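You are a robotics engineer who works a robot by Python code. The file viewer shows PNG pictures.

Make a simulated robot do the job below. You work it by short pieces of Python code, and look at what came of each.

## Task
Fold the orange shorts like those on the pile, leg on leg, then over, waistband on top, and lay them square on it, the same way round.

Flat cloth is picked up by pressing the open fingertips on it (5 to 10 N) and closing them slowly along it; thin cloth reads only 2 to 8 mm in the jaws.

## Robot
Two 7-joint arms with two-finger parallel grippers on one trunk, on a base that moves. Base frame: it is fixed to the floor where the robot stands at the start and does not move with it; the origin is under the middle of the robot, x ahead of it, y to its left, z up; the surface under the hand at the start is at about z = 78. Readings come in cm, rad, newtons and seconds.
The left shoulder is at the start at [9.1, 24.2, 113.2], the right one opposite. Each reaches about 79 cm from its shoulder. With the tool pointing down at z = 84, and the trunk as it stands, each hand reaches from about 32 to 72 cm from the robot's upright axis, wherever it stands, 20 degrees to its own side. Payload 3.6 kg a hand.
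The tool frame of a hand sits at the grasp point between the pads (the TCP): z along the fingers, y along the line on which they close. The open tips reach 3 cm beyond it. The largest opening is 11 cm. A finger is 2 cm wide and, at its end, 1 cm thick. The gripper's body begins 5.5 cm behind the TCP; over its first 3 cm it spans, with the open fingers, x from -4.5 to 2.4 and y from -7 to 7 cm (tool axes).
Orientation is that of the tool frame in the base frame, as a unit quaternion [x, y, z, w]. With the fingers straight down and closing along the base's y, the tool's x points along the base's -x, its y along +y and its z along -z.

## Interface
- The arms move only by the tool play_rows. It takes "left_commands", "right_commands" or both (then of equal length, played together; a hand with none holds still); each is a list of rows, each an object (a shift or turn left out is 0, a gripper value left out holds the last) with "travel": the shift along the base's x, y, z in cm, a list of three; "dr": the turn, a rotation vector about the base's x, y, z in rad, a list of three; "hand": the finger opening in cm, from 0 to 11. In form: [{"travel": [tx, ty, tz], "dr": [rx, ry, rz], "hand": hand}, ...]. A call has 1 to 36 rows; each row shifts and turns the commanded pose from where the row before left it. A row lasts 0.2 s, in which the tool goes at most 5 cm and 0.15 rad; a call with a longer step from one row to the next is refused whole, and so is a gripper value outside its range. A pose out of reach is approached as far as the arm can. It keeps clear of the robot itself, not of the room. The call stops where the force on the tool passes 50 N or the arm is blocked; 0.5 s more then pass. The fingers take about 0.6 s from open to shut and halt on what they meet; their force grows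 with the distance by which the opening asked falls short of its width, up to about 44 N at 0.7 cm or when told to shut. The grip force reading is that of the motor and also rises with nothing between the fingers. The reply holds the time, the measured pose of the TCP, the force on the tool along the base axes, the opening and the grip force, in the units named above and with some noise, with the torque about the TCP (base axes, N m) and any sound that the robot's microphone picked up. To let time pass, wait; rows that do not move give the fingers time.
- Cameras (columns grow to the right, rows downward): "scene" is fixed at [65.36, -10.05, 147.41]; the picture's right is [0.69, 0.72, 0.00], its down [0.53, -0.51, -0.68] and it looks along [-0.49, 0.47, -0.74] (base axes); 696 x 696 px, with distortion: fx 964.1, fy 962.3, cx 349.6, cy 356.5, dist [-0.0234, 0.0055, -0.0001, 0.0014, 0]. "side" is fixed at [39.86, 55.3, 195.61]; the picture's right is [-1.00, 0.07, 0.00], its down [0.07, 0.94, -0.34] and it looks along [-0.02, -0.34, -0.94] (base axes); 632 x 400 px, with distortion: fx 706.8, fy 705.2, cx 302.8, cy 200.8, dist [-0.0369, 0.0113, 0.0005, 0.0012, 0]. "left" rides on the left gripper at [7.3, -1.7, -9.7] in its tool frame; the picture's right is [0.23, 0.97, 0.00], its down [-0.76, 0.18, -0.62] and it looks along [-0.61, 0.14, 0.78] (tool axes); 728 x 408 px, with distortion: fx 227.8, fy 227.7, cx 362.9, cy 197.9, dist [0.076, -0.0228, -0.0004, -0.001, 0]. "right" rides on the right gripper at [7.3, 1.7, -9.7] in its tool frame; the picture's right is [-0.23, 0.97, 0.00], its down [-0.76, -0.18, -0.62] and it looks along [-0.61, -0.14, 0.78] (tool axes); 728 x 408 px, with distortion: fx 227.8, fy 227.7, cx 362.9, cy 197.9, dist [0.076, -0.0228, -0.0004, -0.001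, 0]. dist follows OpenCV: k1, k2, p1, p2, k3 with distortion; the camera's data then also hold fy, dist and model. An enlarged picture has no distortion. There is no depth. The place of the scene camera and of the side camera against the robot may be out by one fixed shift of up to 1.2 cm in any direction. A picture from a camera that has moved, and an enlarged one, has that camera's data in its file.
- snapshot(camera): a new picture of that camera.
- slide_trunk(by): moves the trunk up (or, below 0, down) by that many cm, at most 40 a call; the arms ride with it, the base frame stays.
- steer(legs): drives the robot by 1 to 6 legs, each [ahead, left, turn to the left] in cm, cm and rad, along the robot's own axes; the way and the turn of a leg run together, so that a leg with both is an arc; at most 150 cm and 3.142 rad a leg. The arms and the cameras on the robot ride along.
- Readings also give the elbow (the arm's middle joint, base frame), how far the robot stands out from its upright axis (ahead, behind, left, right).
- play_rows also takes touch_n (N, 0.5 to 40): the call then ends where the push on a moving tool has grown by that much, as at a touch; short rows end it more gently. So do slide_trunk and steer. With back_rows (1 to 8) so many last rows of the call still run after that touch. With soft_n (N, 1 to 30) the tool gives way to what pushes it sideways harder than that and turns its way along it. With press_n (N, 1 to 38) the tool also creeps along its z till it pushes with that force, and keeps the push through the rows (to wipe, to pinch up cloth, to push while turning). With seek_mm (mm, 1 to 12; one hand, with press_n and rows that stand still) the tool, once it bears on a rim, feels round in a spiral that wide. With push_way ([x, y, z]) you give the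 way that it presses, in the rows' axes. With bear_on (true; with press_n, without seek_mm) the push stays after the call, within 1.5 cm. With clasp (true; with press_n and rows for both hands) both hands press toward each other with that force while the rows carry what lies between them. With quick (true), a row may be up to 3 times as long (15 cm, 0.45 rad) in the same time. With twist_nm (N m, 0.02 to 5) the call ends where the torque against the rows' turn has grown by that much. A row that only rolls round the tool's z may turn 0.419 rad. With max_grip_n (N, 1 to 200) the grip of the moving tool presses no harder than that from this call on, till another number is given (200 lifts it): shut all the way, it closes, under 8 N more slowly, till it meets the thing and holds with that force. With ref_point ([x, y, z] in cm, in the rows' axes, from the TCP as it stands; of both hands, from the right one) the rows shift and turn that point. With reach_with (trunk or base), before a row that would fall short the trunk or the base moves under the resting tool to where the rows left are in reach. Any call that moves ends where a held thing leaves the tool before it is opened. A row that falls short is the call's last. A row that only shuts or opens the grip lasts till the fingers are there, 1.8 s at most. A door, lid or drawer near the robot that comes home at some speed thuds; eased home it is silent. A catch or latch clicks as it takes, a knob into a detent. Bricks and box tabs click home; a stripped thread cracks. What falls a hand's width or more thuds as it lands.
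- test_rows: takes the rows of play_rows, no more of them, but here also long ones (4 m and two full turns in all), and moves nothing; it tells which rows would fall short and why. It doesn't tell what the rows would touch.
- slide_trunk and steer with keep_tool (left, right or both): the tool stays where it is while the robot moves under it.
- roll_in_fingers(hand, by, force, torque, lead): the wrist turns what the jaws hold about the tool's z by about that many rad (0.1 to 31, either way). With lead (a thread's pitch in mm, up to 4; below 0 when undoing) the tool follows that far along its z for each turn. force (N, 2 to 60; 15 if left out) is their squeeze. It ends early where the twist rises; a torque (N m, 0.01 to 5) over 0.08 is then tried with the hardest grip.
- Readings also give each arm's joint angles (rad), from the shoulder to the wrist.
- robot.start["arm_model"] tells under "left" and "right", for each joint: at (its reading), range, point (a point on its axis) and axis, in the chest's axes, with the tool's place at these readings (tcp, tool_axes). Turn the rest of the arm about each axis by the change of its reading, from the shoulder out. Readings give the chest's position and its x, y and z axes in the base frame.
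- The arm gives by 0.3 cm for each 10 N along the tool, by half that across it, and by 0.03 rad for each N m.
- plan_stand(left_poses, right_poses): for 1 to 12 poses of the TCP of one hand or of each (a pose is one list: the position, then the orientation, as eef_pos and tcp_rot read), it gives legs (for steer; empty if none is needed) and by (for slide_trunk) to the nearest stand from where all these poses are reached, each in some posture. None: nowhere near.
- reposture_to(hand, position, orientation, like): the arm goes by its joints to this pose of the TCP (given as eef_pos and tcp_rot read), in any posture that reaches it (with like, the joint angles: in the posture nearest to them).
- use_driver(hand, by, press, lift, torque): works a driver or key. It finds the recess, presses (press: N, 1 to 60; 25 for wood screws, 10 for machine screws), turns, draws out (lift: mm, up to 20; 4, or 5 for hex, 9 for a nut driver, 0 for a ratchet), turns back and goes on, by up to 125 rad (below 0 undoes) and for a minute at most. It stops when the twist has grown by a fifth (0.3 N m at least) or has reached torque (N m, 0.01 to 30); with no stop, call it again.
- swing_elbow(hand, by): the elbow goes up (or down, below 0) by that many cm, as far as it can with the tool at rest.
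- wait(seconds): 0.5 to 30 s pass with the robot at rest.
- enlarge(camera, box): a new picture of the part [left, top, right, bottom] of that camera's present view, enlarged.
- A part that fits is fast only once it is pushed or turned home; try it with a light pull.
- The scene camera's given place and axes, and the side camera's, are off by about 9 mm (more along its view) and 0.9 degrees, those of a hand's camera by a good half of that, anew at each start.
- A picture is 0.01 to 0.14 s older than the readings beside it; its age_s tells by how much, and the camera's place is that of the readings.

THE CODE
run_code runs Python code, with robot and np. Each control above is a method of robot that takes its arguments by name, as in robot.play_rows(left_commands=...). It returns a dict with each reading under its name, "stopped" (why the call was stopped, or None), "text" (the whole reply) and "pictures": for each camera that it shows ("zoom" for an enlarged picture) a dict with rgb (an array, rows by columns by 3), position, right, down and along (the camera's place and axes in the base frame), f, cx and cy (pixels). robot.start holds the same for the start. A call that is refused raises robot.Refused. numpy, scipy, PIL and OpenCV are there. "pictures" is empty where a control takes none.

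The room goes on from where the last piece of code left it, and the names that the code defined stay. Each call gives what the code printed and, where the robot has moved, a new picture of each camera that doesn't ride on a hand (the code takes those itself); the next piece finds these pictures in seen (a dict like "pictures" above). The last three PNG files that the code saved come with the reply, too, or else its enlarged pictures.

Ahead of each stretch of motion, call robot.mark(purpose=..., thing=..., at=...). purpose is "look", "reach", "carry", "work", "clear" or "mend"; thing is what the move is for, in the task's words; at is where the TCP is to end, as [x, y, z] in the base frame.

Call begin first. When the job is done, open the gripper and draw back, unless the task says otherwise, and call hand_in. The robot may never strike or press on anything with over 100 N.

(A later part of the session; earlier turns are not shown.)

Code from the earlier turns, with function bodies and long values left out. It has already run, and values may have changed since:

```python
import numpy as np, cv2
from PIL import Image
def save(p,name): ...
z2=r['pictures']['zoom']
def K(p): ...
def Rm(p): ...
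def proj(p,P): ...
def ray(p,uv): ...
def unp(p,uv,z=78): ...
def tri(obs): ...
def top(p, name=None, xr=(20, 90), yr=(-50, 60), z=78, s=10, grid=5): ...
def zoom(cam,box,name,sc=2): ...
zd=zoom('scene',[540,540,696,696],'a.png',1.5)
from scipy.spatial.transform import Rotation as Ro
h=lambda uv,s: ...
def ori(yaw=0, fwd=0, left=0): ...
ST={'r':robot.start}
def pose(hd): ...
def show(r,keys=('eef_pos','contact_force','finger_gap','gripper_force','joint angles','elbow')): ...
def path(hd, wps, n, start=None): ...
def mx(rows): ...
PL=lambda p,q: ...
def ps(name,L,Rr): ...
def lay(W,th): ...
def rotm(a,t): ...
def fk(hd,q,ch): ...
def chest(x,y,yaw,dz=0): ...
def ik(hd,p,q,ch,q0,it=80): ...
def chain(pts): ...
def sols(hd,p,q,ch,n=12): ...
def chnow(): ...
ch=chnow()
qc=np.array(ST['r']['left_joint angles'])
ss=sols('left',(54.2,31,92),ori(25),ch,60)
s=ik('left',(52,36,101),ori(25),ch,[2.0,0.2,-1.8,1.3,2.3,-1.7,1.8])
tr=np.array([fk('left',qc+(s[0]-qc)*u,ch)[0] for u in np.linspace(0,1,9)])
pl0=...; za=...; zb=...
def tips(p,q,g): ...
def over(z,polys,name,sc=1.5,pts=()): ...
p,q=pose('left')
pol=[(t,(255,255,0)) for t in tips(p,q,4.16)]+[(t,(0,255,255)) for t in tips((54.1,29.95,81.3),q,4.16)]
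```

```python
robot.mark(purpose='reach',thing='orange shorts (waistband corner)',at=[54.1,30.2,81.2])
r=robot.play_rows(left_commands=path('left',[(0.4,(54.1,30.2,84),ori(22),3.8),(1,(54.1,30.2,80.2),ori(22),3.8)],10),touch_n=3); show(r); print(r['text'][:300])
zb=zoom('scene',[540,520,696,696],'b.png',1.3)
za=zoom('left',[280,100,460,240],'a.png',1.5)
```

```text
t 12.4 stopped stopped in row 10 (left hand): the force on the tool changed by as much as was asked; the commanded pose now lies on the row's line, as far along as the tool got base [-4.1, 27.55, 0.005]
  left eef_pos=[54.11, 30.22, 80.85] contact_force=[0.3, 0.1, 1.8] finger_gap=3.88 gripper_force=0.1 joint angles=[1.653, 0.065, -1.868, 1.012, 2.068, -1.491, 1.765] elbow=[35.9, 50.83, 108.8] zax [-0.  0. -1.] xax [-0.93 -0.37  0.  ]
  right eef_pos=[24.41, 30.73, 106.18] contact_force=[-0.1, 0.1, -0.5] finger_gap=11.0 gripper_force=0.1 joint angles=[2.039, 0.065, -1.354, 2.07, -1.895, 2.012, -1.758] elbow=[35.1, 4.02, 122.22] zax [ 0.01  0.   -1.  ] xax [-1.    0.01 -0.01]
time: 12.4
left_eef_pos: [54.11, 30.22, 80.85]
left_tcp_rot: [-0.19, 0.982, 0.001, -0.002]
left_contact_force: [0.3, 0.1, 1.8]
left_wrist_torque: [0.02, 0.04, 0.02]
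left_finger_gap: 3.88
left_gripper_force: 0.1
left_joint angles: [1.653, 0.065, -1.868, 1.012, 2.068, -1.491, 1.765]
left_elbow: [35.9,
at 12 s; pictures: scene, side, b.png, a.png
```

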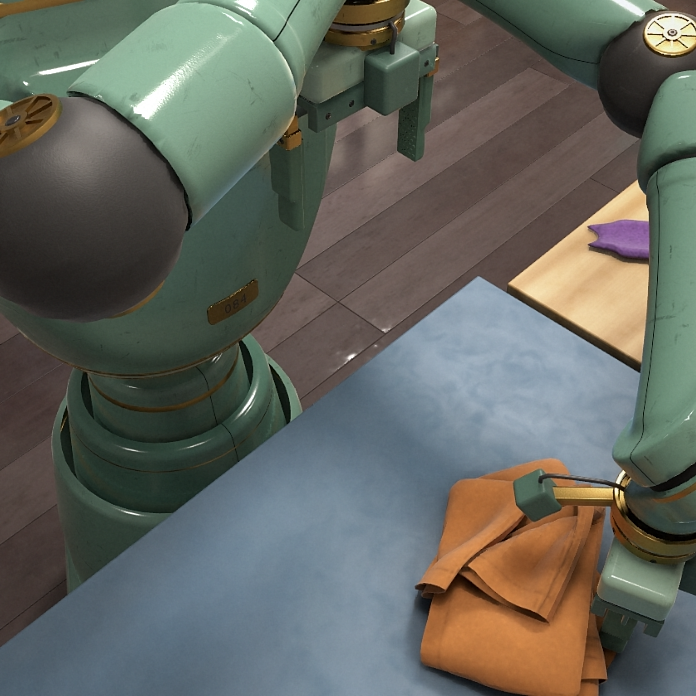

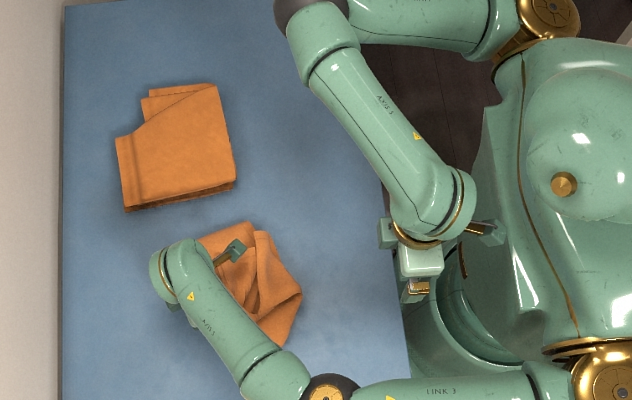

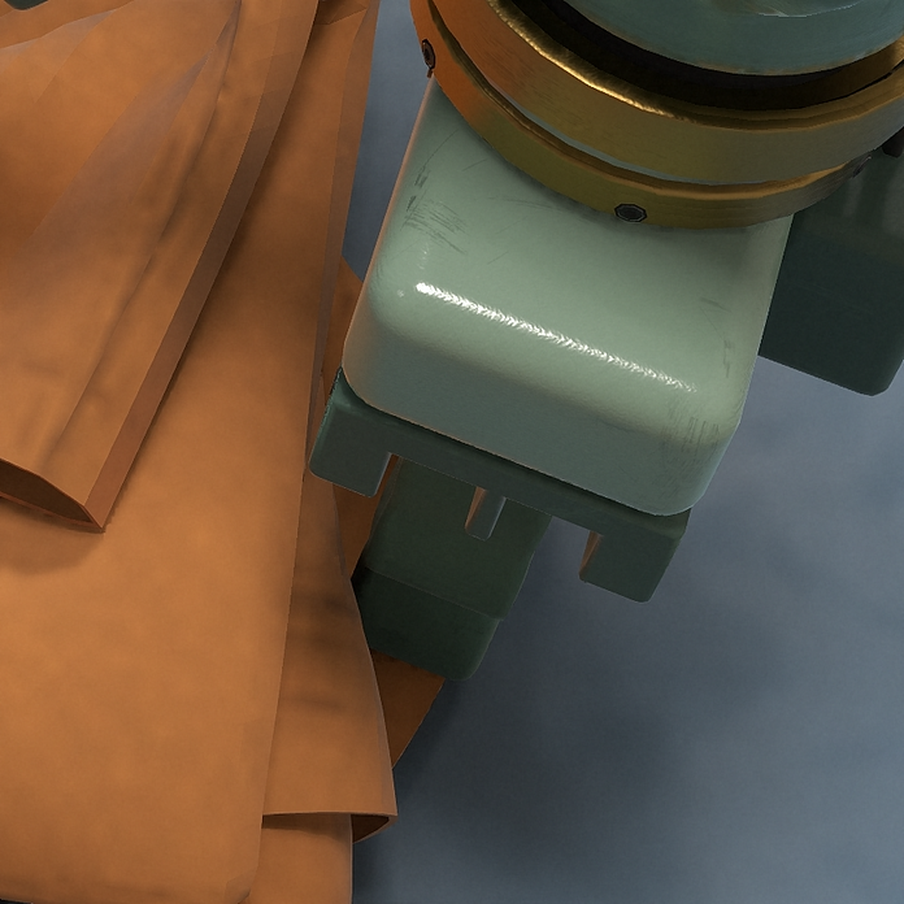

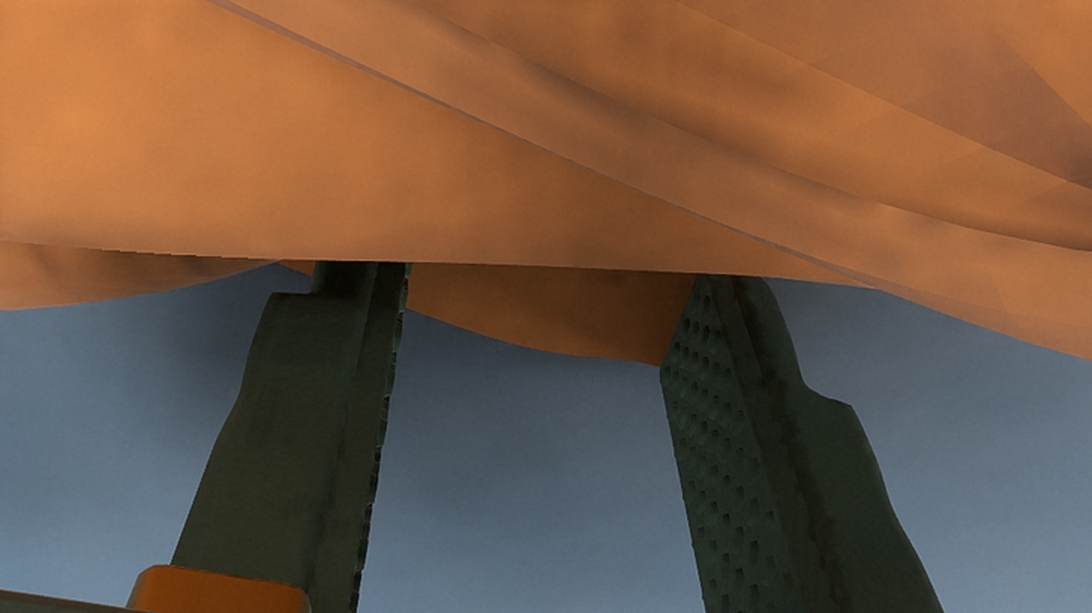

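```python
def pinch_rows(g0,step=0.4,pre=3):
    gs=list(np.arange(g0-step,1.25,-step))
    return [{'hand':float(g0)}]*pre+[{'hand':float(g)} for g in gs]+[{'hand':0.8},{'hand':0.4},{'hand':0.0},{'hand':0.0}]
robot.mark(purpose='reach',thing='orange shorts (waistband corner)',at=[54.1,30.2,80.8])
r=robot.play_rows(left_commands=pinch_rows(3.8),press_n=7); show(r)
zb=zoom('scene',[540,520,696,696],'b.png',1.3)
za=zoom('left',[280,100,460,240],'a.png',1.5)
```

```text
t 15.4 stopped None base [-4.1, 27.54, 0.005]
  left eef_pos=[54.14, 30.14, 80.79] contact_force=[0.7, -0.4, 8.2] finger_gap=0.3 gripper_force=26.7 joint angles=[1.649, 0.063, -1.866, 1.009, 2.065, -1.489, 1.77] elbow=[35.89, 50.69, 108.7] zax [-0.  0. -1.] xax [-0.93 -0.38  0.  ]
  right eef_pos=[24.39, 30.73, 106.19] contact_force=[-0.1, -0.1, 0.0] finger_gap=11.0 gripper_force=0.0 joint angles=[2.039, 0.065, -1.354, 2.07, -1.895, 2.012, -1.758] elbow=[35.1, 4.02, 122.22] zax [ 0.01  0.   -1.  ] xax [-1.    0.01 -0.01]
at 15 s; pictures: scene, side, b.png, a.png
```

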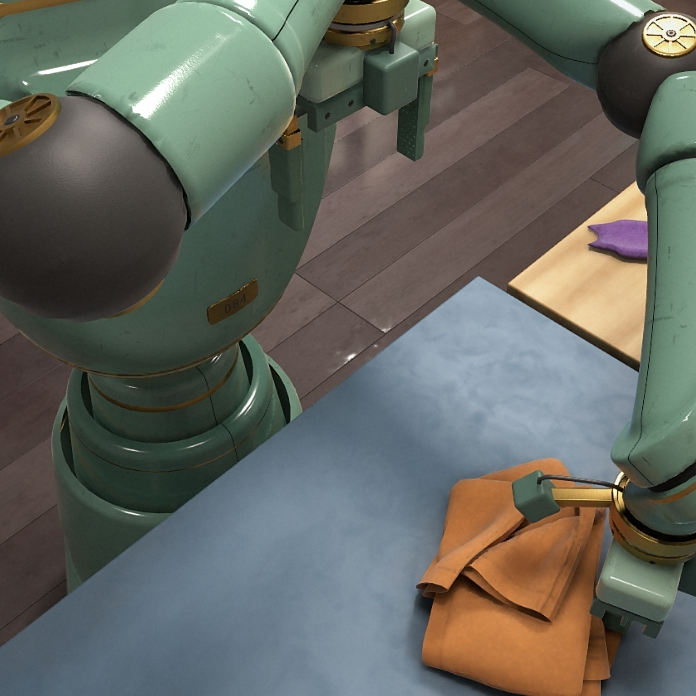

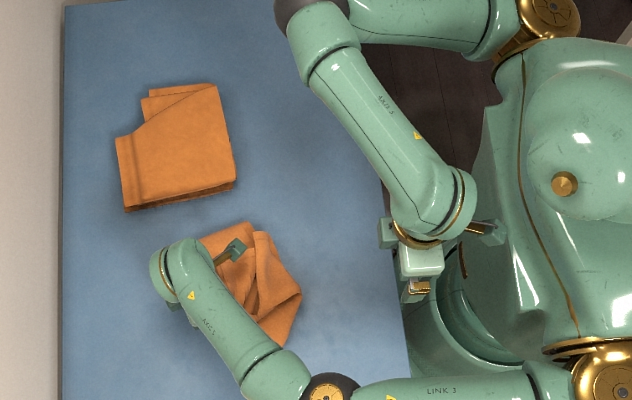

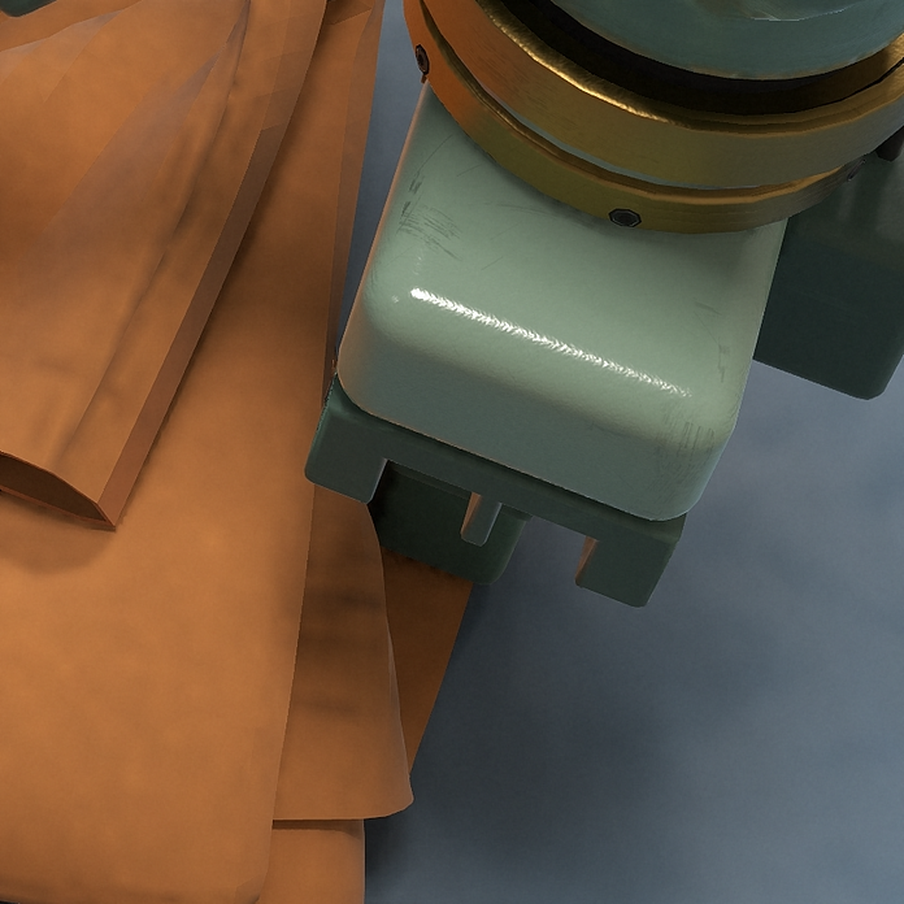

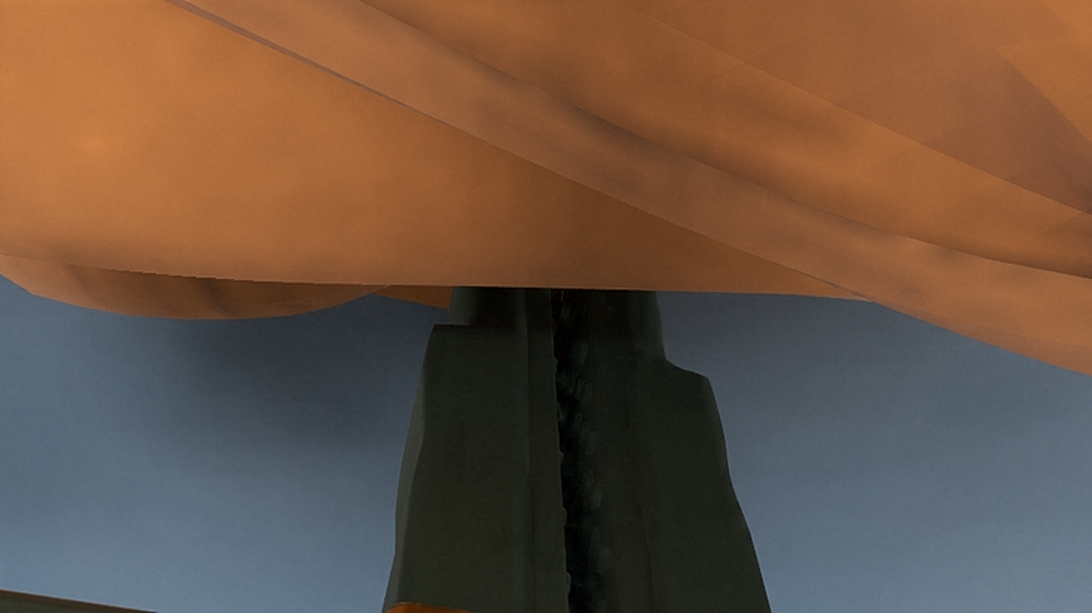

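```python
n=26
rl=path('left',[(0.2,(54.5,31,89),ori(15),None),(1,(45,36,128),ori(-90,0,-58),None)],n)
rr=path('right',[(1,(44,0,107),ori(-90,0,55),8)],n)
print(mx(rl),mx(rr))
print(robot.test_rows(left_commands=rl,right_commands=rr)['text'])
```

```text
(np.float64(2.38), np.float64(0.121)) (np.float64(1.75), np.float64(0.086))
every row is in reach
at 15 s; pictures: scene, side
```

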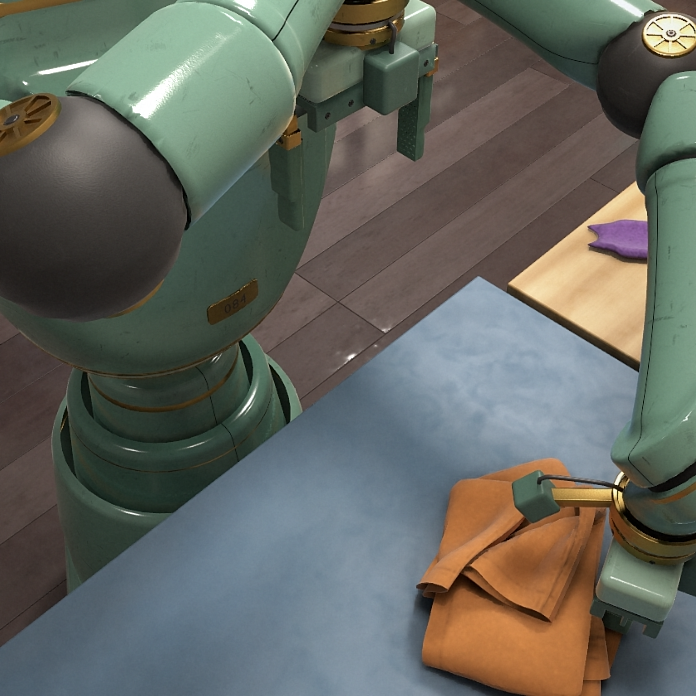

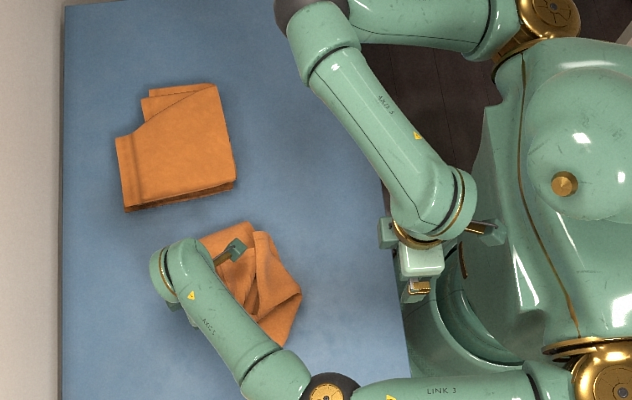

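```python
robot.mark(purpose='work',thing='orange shorts (lift by the waistband to unfurl)',at=[45,36,128])
r=robot.play_rows(left_commands=rl,right_commands=rr); show(r)
def snap(c,name=None,sc=2):
    p=robot.snapshot(camera=c)['pictures'][c]
    if name: Image.fromarray(p['rgb']).resize((int(p['rgb'].shape[1]*sc),int(p['rgb'].shape[0]*sc)),Image.LANCZOS).save(name)
    return p
pl=snap('left','a.png',1.5);pr=snap('right','b.png',1.5)
```

```text
t 21.6 stopped None base [-4.1, 27.55, 0.005]
  left eef_pos=[45.04, 36.08, 127.69] contact_force=[-2.1, 0.2, -1.0] finger_gap=0.28 gripper_force=26.6 joint angles=[1.89, 0.635, -0.909, 1.546, 2.688, -1.681, 0.079] elbow=[30.9, 68.21, 118.29] zax [-0.   -0.85 -0.53] xax [-0.    0.53 -0.85]
  right eef_pos=[43.96, 0.01, 107.01] contact_force=[-0.3, -0.1, 0.0] finger_gap=8.04 gripper_force=0.0 joint angles=[1.361, 1.21, -0.908, 1.73, -1.33, 1.667, -1.564] elbow=[17.9, -25.19, 109.78] zax [-0.    0.82 -0.57] xax [-0.    0.57  0.82]
at 22 s; pictures: scene, side, a.png, b.png
```

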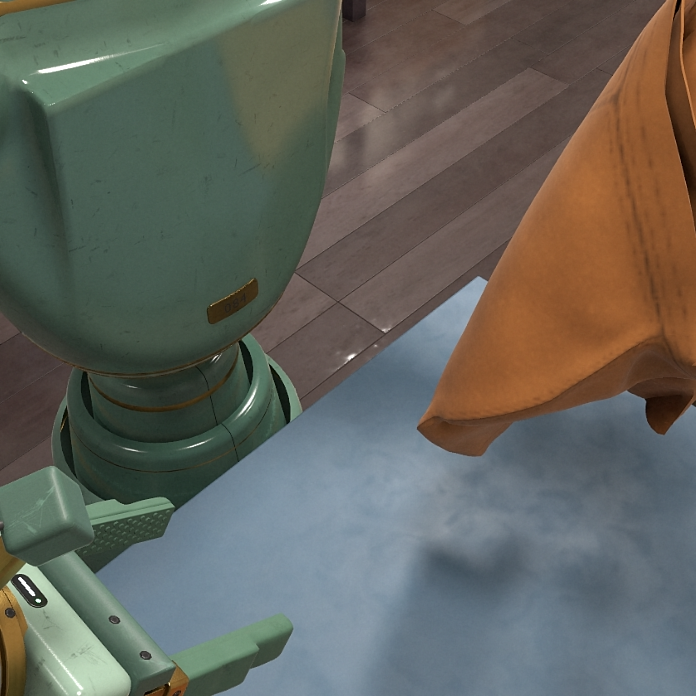

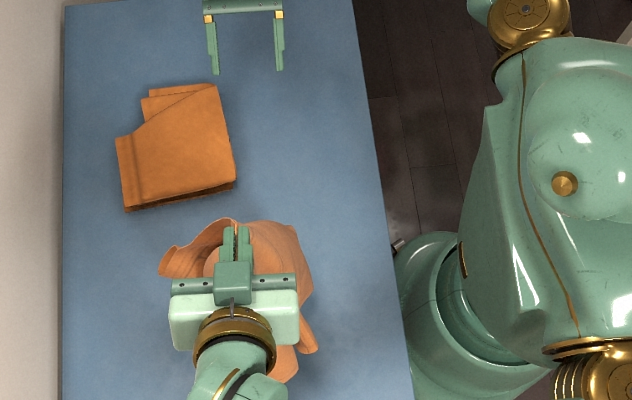

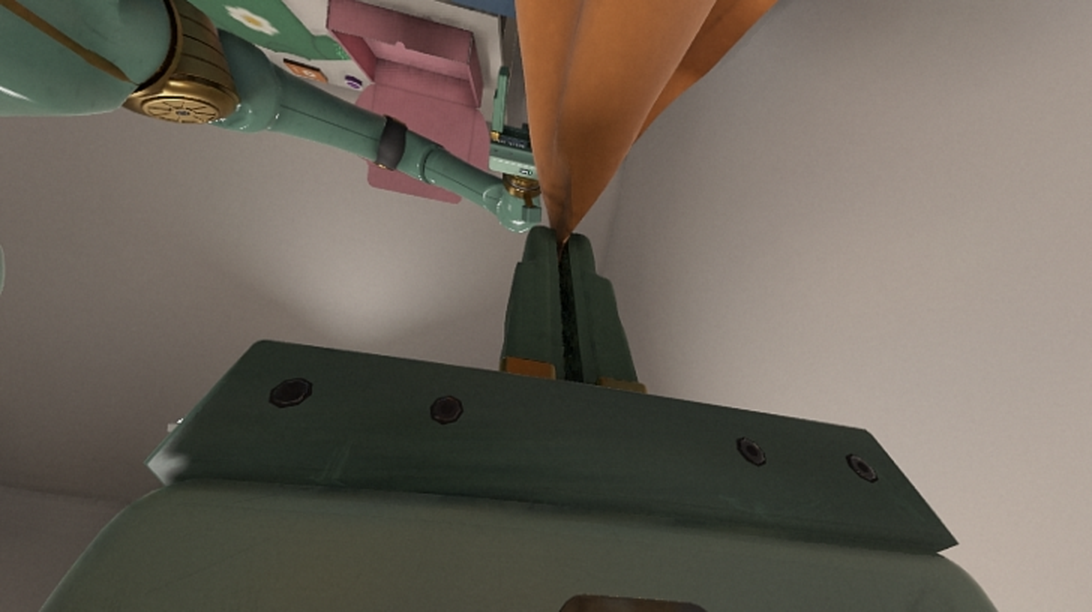

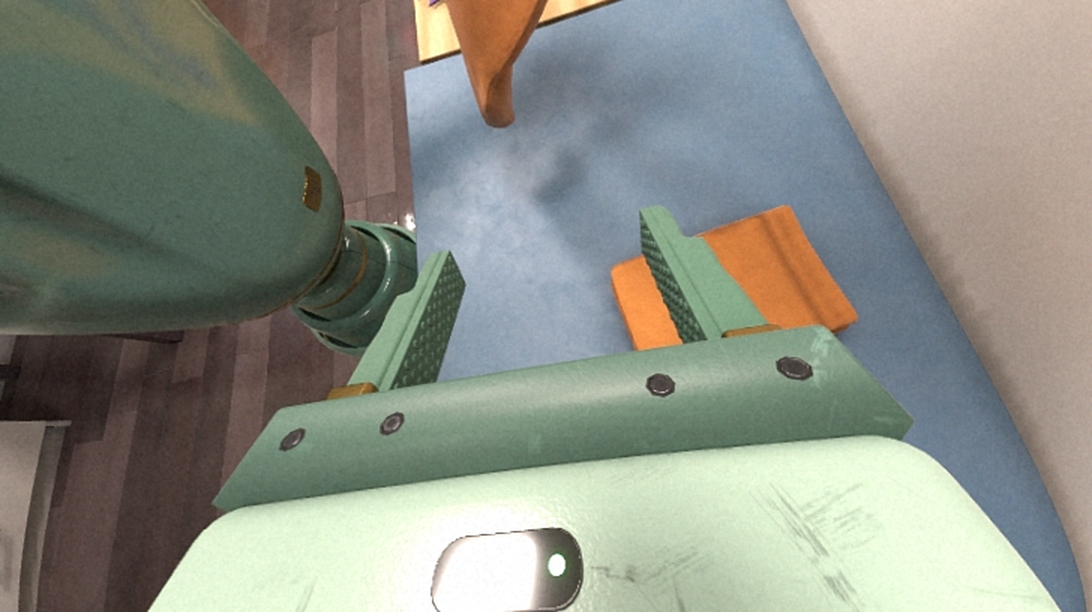

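```python
za=zoom('side',[150,200,330,390],'a.png',2)
zb=zoom('scene',[400,0,696,470],'b.png',1.5)
zc=zoom('side',[150,210,260,290],'c.png',2)
```

```text
at 27 s; pictures: a.png, b.png, c.png
```

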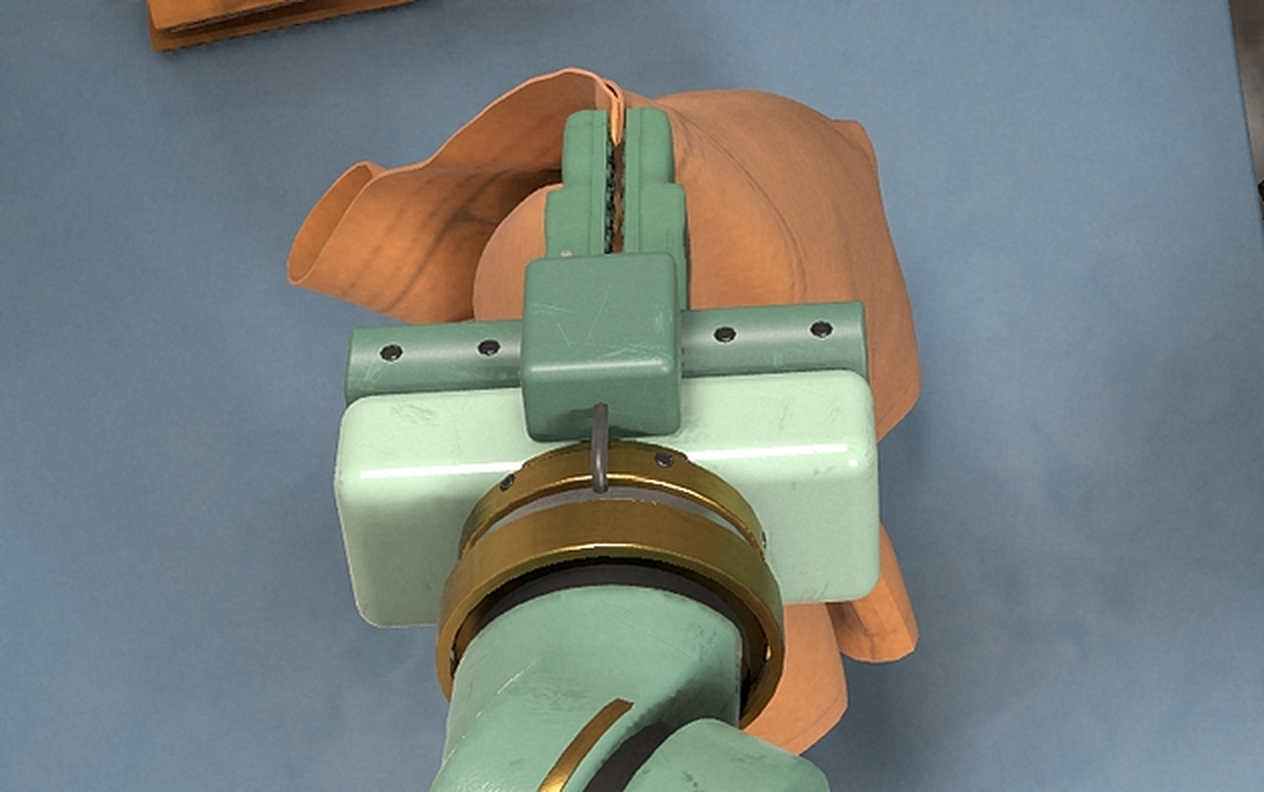

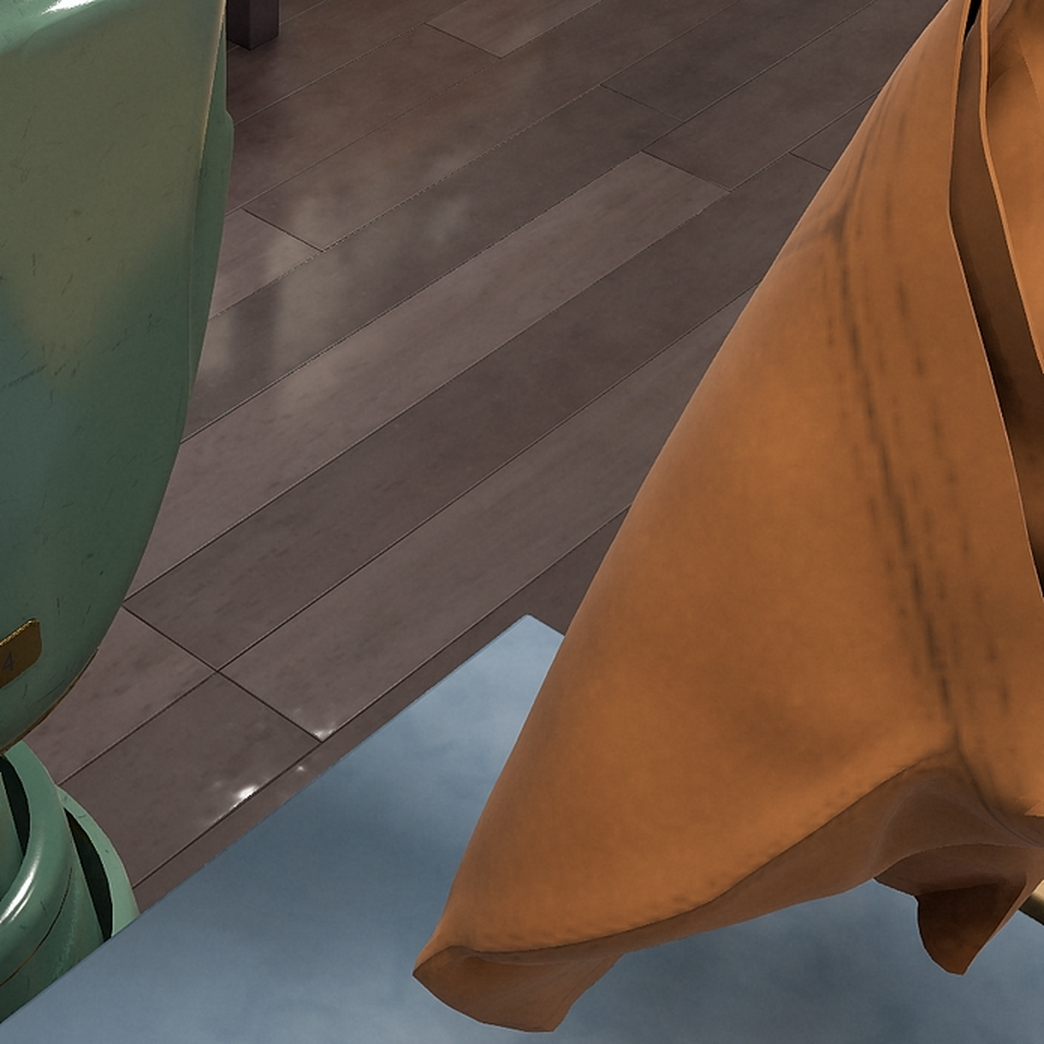

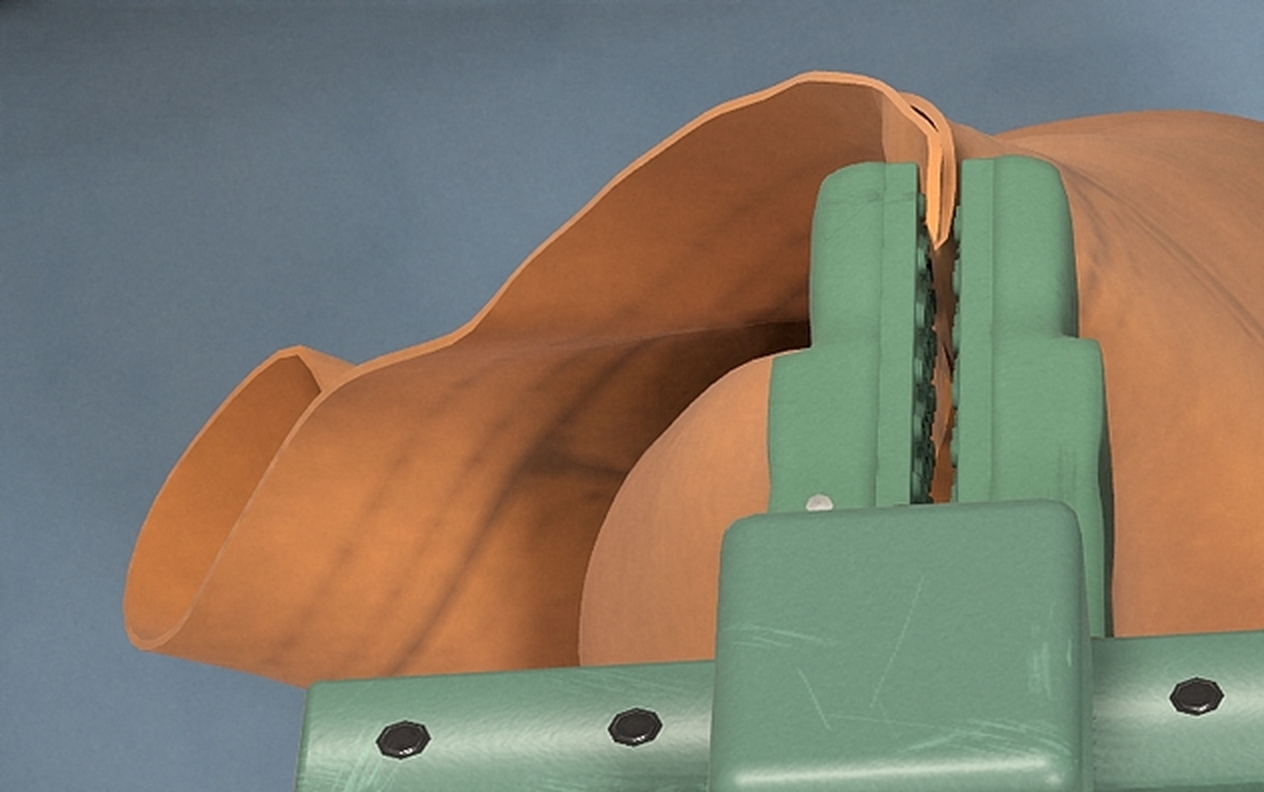

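```python
p,q=pose('left');At=p+q.apply([0,0,3]);print('tip',At)
for z in (110,106,103,100): 
    B=unp(zc,h((140,645),2),z);print(B,np.linalg.norm(B-At))
pr=snap('right');zr=zoom('right',[260,0,400,110],'a.png',1.5)
for z in (100,95,90,85,80): print(z,unp(zb,h((420,975),1.5),z),unp(zb,h((550,1030),1.5),z),unp(pr,(331,84),z))
print(tri([(zb,h((420,975),1.5)),(za,h((850,122),2))]))
print(tri([(zb,h((955,750),1.5)),(zc,h((470,340),2))]))
zl=zoom('left',[330,0,560,170],'b.png',1.5)
```

```text
tip [ 45.03  33.54 126.09]
[ 56.64  33.26 110.  ] 19.84732404746243
[ 57.42  32.23 106.  ] 23.646064077892454
[ 58.01  31.46 103.  ] 26.575371336564295
[ 58.6   30.68 100.  ] 29.55079016408297
100 [ 42.5   18.77 100.  ] [ 46.26  19.95 100.  ] [ 41.23  14.35 100.  ]
95 [40.09 21.81 95.  ] [44.24 23.12 95.  ] [40.03 19.26 95.  ]
90 [37.68 24.85 90.  ] [42.23 26.28 90.  ] [38.83 24.16 90.  ]
85 [35.27 27.89 85.  ] [40.22 29.45 85.  ] [37.64 29.07 85.  ]
80 [32.86 30.93 80.  ] [38.2  32.61 80.  ] [36.44 33.98 80.  ]
(array([39.08, 23.15, 92.83]), [0.03500111794998616, 0.03500111794999966])
(array([ 51.86,  28.84, 108.56]), [0.8231771999555457, 0.823177199955535])
at 30 s; pictures: a.png, b.png
```

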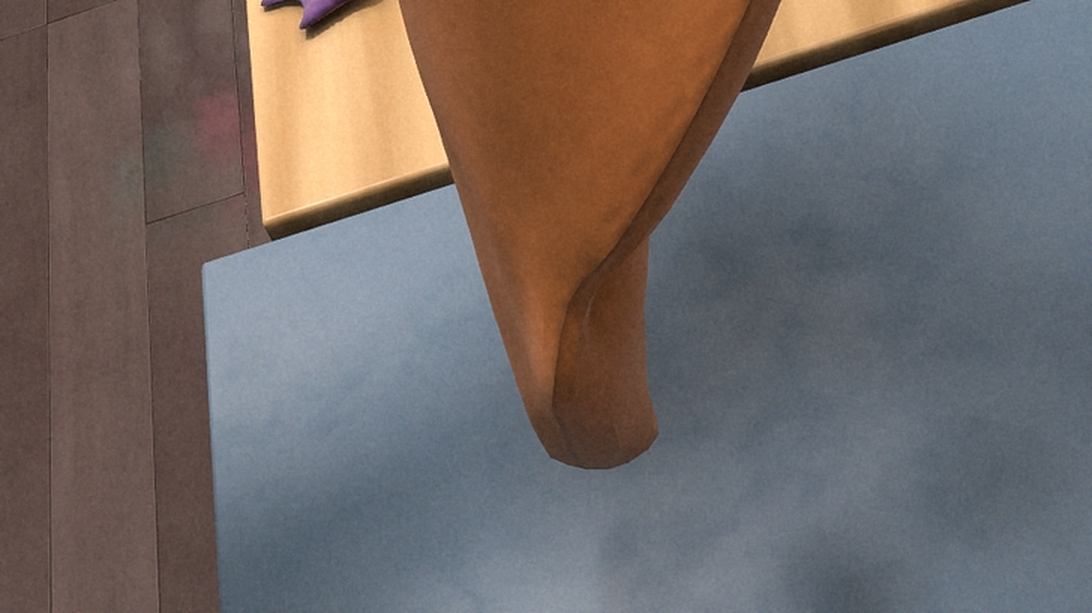

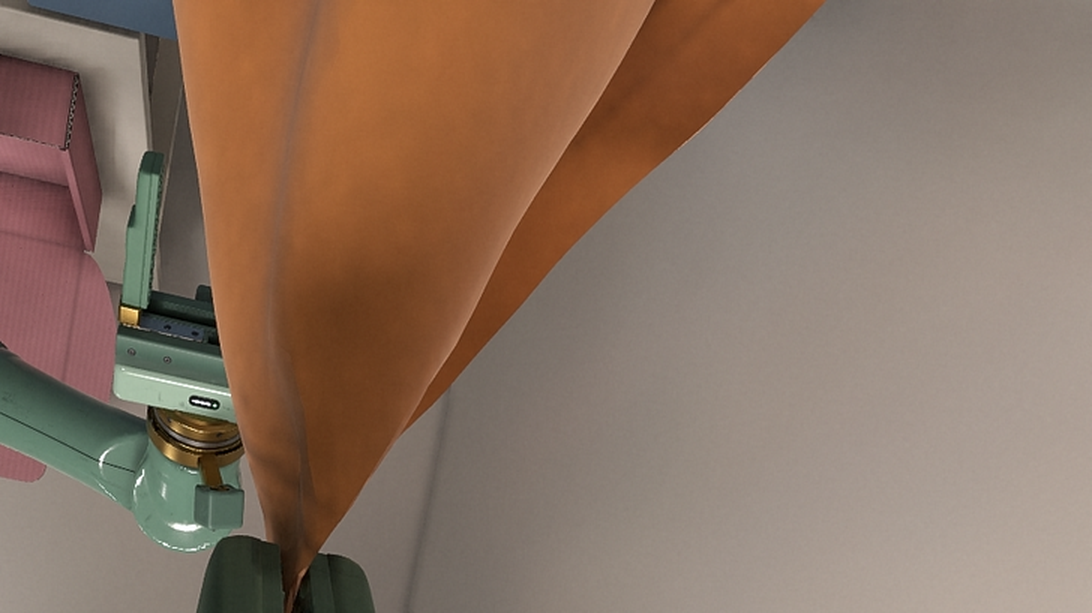

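```python
print(tri([(zb,h((960,970),1.5)),(za,h((870,660),2))]),tri([(zb,h((960,970),1.5)),(za,h((810,750),2))]))
print(tri([(zb,h((440,948),1.5)),(zr,h((553,400),1.5))]))
Rz=lambda a:Ro.from_rotvec([0,0,np.radians(a)])
n=14
rl=path('left',[(1,(39,32,127),Rz(-55)*ori(-90,0,-52),None)],n)
rr=path('right',[(1,(47,2,105),Rz(20)*ori(-90,0,70),8)],n)
print(mx(rl),mx(rr))
print(robot.test_rows(left_commands=rl,right_commands=rr)['text'])
```

```text
(array([44.11, 42.68, 83.46]), [4.531157200286226, 4.531157200286246]) (array([45.03, 45.19, 80.76]), [2.895497932869908, 2.895497932869904])
(array([39.17, 24.14, 92.49]), [0.6130487514732157, 0.6130487514732086])
(np.float64(0.65), np.float64(0.086)) (np.float64(0.37), np.float64(0.038))
left hand would fall short: row 6, 7, 8, 9, 10, 11, 12, 13, 14 (row 6: joint 5 at its end (1 is at the shoulder); short by 0.7 cm and 0.087 rad; another posture of the arm reaches the last pose; with reach_with the robot looks for a place from which the rows are in reach)
at 30 s; pictures: scene, side
```

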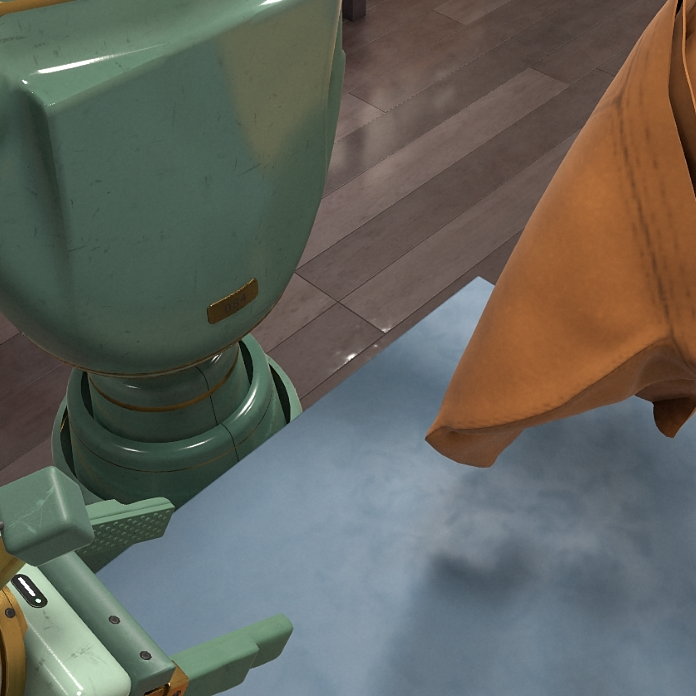

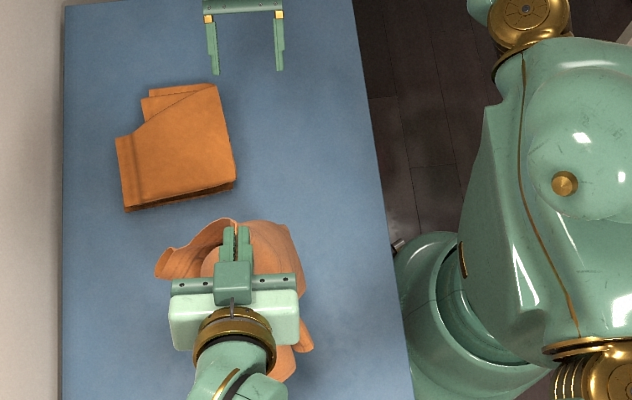

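```python
for pos in [(39,32,127),(36,30,124),(42,36,124)]:
  for yw,ln in [(-55,-80),(-45,-70),(-35,-65),(-55,-90)]:
    rl=path('left',[(1,pos,Rz(yw)*ori(-90,0,ln),None)],14)
    print(pos,yw,ln,robot.test_rows(left_commands=rl)['text'][:130])
```

```text
(39, 32, 127) -55 -80 left hand would fall short: row 7, 8, 9, 10, 11, 12, 13, 14 (row 7: joint 5 at its end (1 is at the shoulder); short by 0.5 cm and
(39, 32, 127) -45 -70 left hand would fall short: row 7, 8, 9, 10, 11, 12, 13, 14 (row 7: joint 5 at its end (1 is at the shoulder); short by 0.3 cm and
(39, 32, 127) -35 -65 left hand would fall short: row 9, 10, 11, 12, 13 (row 9: joint 5 at its end (1 is at the shoulder); short by 0.3 cm and 0.017 rad
(39, 32, 127) -55 -90 left hand would fall short: row 7, 8, 9, 10, 11, 12, 13 (row 7: joint 5 at its end (1 is at the shoulder); short by 0.6 cm and 0.0
(36, 30, 124) -55 -80 left hand would fall short: row 7, 8, 9, 10, 11, 12, 13, 14 (row 7: joint 5 at its end (1 is at the shoulder); short by 0.8 cm and
(36, 30, 124) -45 -70 left hand would fall short: row 8, 9, 10, 11, 12, 13 (row 8: joint 5 at its end (1 is at the shoulder); short by 0.3 cm and 0.017 
(36, 30, 124) -35 -65 left hand would fall short: row 12, 13 (row 12: joint 5 at its end (1 is at the shoulder); short by 0.5 cm and 0.035 rad; another 
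(36, 30, 124) -55 -90 left hand would fall short: row 8, 9, 10, 11, 12, 13 (row 8: joint 5 at its end (1 is at the shoulder); short by 0.9 cm and 0.105 
(42, 36, 124) -55 -80 left hand would fall short: row 6, 7, 8, 9, 10, 11, 12, 13 (row 6: joint 5 at its end (1 is at the shoulder); short by 0.4 cm and 
(42, 36, 124) -45 -70 left hand would fall short: row 7, 8, 9, 10, 11, 12 (row 7: joint 5 at its end (1 is at the shoulder); short by 0.5 cm and 0.07 ra
(42, 36, 124) -35 -65 left hand would fall short: row 9, 10, 11, 12 (row 9: joint 5 at its end (1 is at the shoulder); short by 0.4 cm and 0.052 rad; an
(42, 36, 124) -55 -90 left hand would fall short: row 6, 7, 8, 9, 10, 11, 12, 13 (row 6: joint 5 at its end (1 is at the shoulder); short by 0.2 cm and
at 30 s; pictures: scene, side
```

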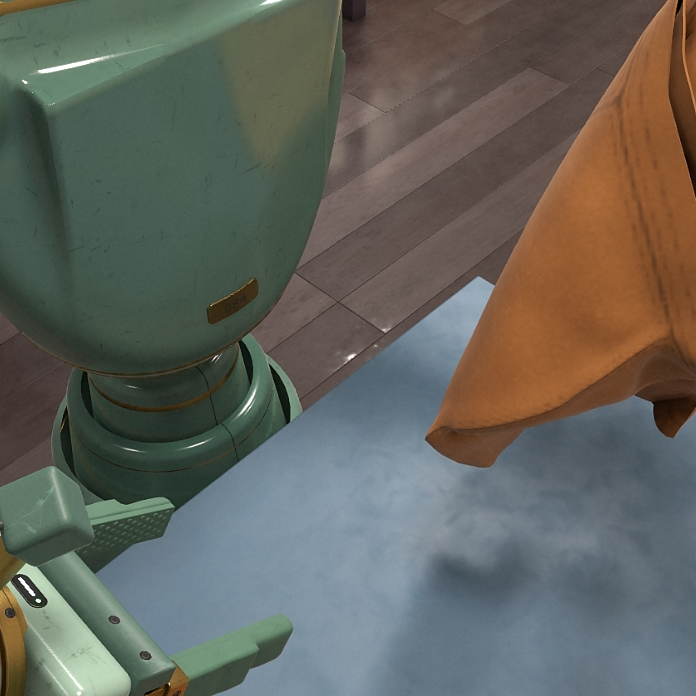

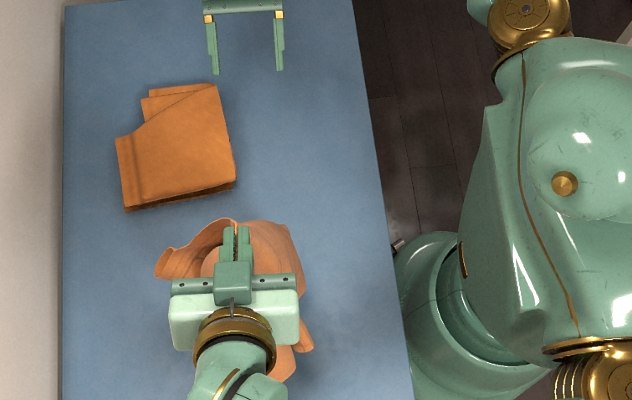

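```python
for pos in [(34,30,125),(36,27,125),(35,30,122)]:
  for yw,ln,n in [(-30,-65,16),(-40,-65,20),(-40,-75,20),(-50,-70,24)]:
    rl=path('left',[(1,pos,Rz(yw)*ori(-90,0,ln),None)],n)
    print(pos,yw,ln,robot.test_rows(left_commands=rl)['text'][:150])
```

```text
(34, 30, 125) -30 -65 every row is in reach
(34, 30, 125) -40 -65 left hand would fall short: row 14, 15, 16, 17, 18 (row 14: joint 5 at its end (1 is at the shoulder); short by 1.0 cm and 0.052 rad; another posture 
(34, 30, 125) -40 -75 left hand would fall short: row 16, 17, 18, 20 (row 16: joint 5 at its end (1 is at the shoulder); short by 0.5 cm and 0.035 rad; another posture of t
(34, 30, 125) -50 -70 left hand would fall short: row 12, 13, 14, 15, 16, 17, 18, 19, 20, 21, 23 (row 12: joint 5 at its end (1 is at the shoulder); short by 0.4 cm and 0.0
(36, 27, 125) -30 -65 every row is in reach
(36, 27, 125) -40 -65 left hand would fall short: row 16, 17, 19 (row 16: joint 5 at its end (1 is at the shoulder); short by 0.6 cm and 0.035 rad; another posture of the a
(36, 27, 125) -40 -75 every row is in reach
(36, 27, 125) -50 -70 left hand would fall short: row 14, 15, 16, 17, 18, 19, 20, 21, 22, 23 (row 14: joint 5 at its end (1 is at the shoulder); short by 0.8 cm and 0.052 r
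(35, 30, 122) -30 -65 every row is in reach
(35, 30, 122) -40 -65 left hand would fall short: row 14, 15, 17, 18, 20 (row 14: joint 5 at its end (1 is at the shoulder); short by 0.4 cm and 0.017 rad; another posture 
(35, 30, 122) -40 -75 left hand would fall short: row 18, 20 (row 18: joint 5 at its end (1 is at the shoulder); short by 0.7 cm and 0.035 rad; another posture of the arm r
(35, 30, 122) -50 -70 left hand would fall short: row 13, 14, 15, 16, 17, 18, 19, 21 (row 13: joint 5 at its end (1 is at the shoulder); short by 0.7 cm and 0.052 rad; anot
at 30 s; pictures: scene, side
```

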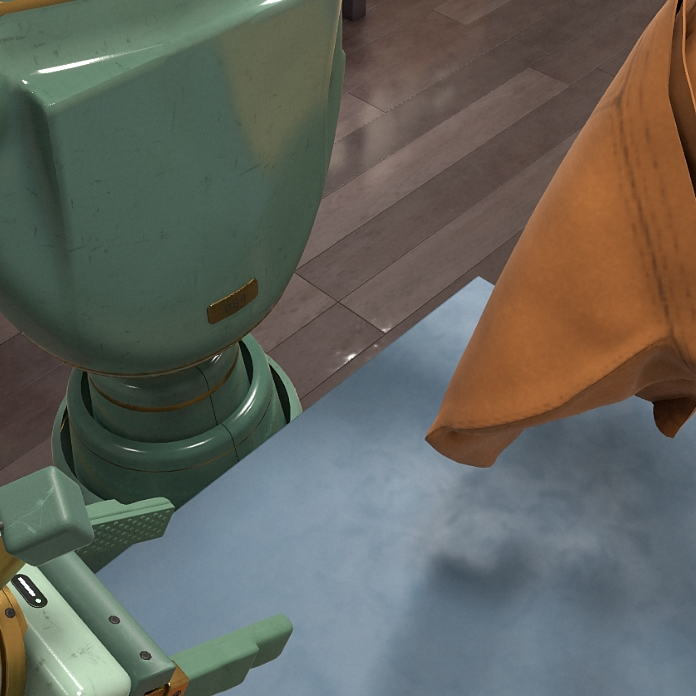

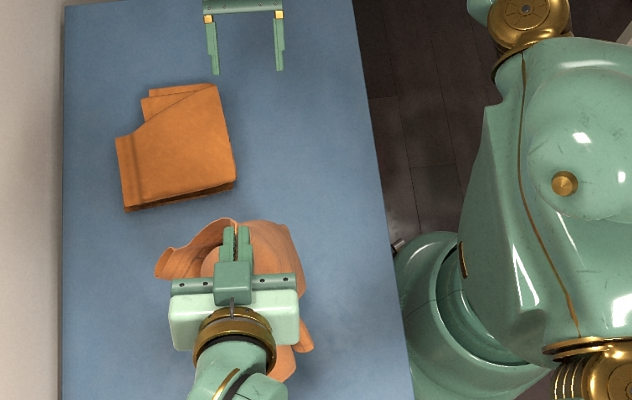

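```python
n=20
rl=path('left',[(1,(36,27,125),Rz(-40)*ori(-90,0,-75),None)],n)
rr=path('right',[(1,(46,-2,104),Rz(20)*ori(-90,0,72),8)],n)
t=robot.test_rows(left_commands=rl,right_commands=rr)['text'];print(t)
if 'every row' in t:
    robot.mark(purpose='reach',thing='orange shorts (second waistband corner)',at=[43,15,101])
    r=robot.play_rows(left_commands=rl,right_commands=rr); show(r)
    pr=snap('right','b.png',1.5)
```

```text
every row is in reach
t 35.0 stopped None base [-4.1, 27.55, 0.005]
  left eef_pos=[35.97, 26.84, 124.9] contact_force=[-3.1, -1.3, -1.2] finger_gap=0.28 gripper_force=26.5 joint angles=[1.41, -0.051, -0.279, 1.559, 2.855, -2.258, 0.346] elbow=[35.0, 49.1, 104.88] zax [-0.61 -0.75 -0.25] xax [ 0.16  0.19 -0.97]
  right eef_pos=[45.97, -1.97, 104.05] contact_force=[-0.5, -0.1, -0.2] finger_gap=8.04 gripper_force=0.1 joint angles=[1.375, 0.995, -1.031, 1.257, -1.339, 2.19, -2.265] elbow=[23.39, -21.59, 107.21] zax [-0.32  0.89 -0.31] xax [-0.1   0.3   0.95]
at 35 s; pictures: scene, side, b.png
```

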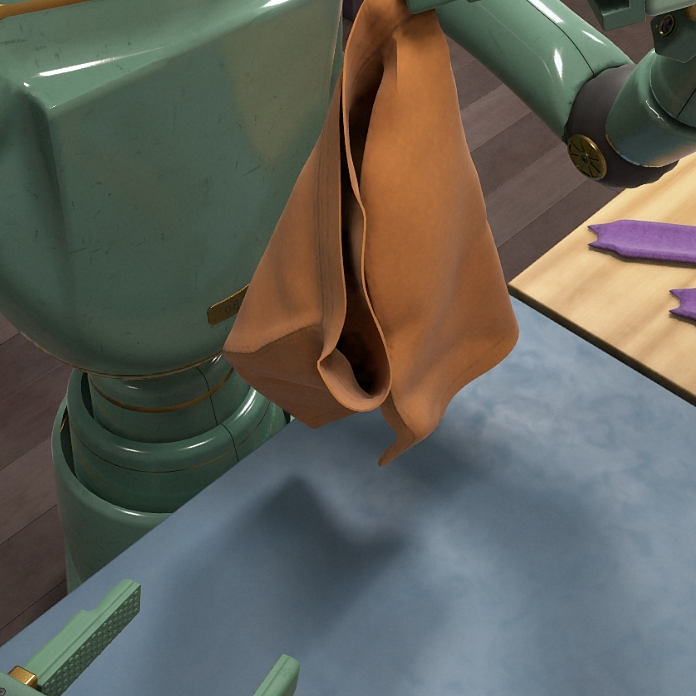

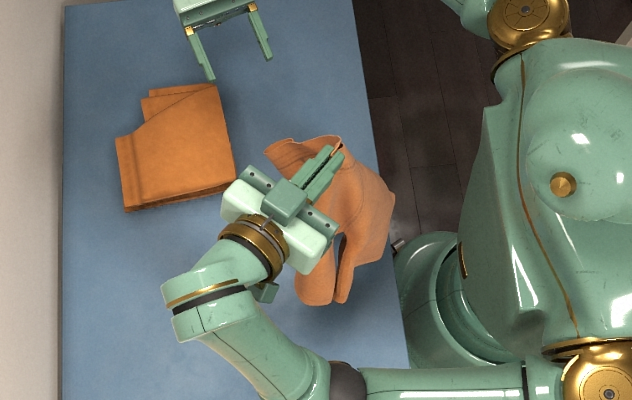

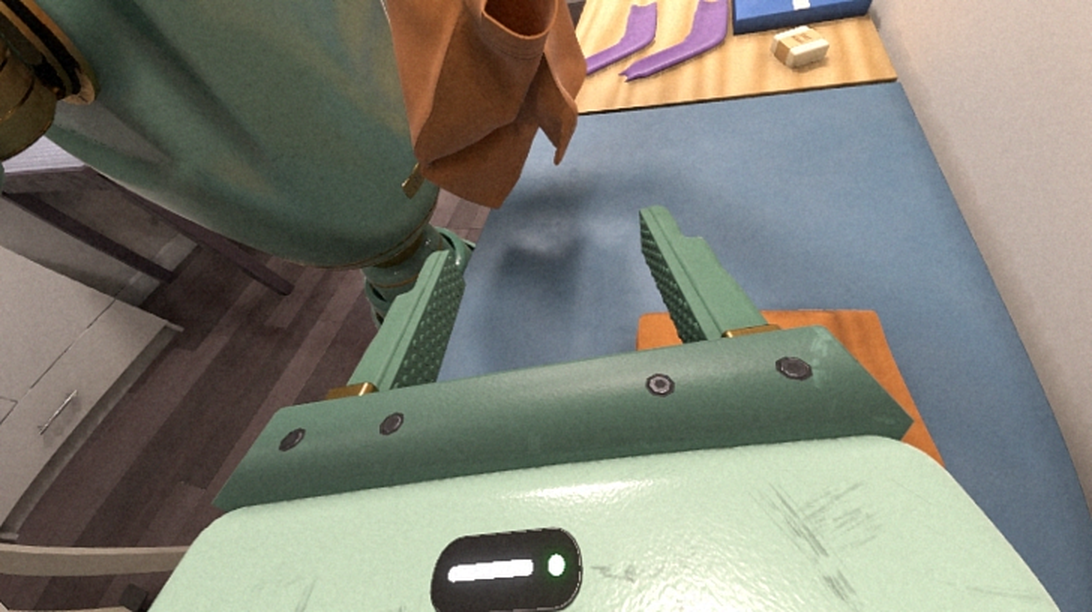

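```python
za=zoom('scene',[200,0,540,480],'a.png',1.6)
zb=zoom('right',[250,0,410,145],'b.png',2)
zc=zoom('side',[255,120,405,310],'c.png',2)
```

```text
at 37 s; pictures: a.png, b.png, c.png
```

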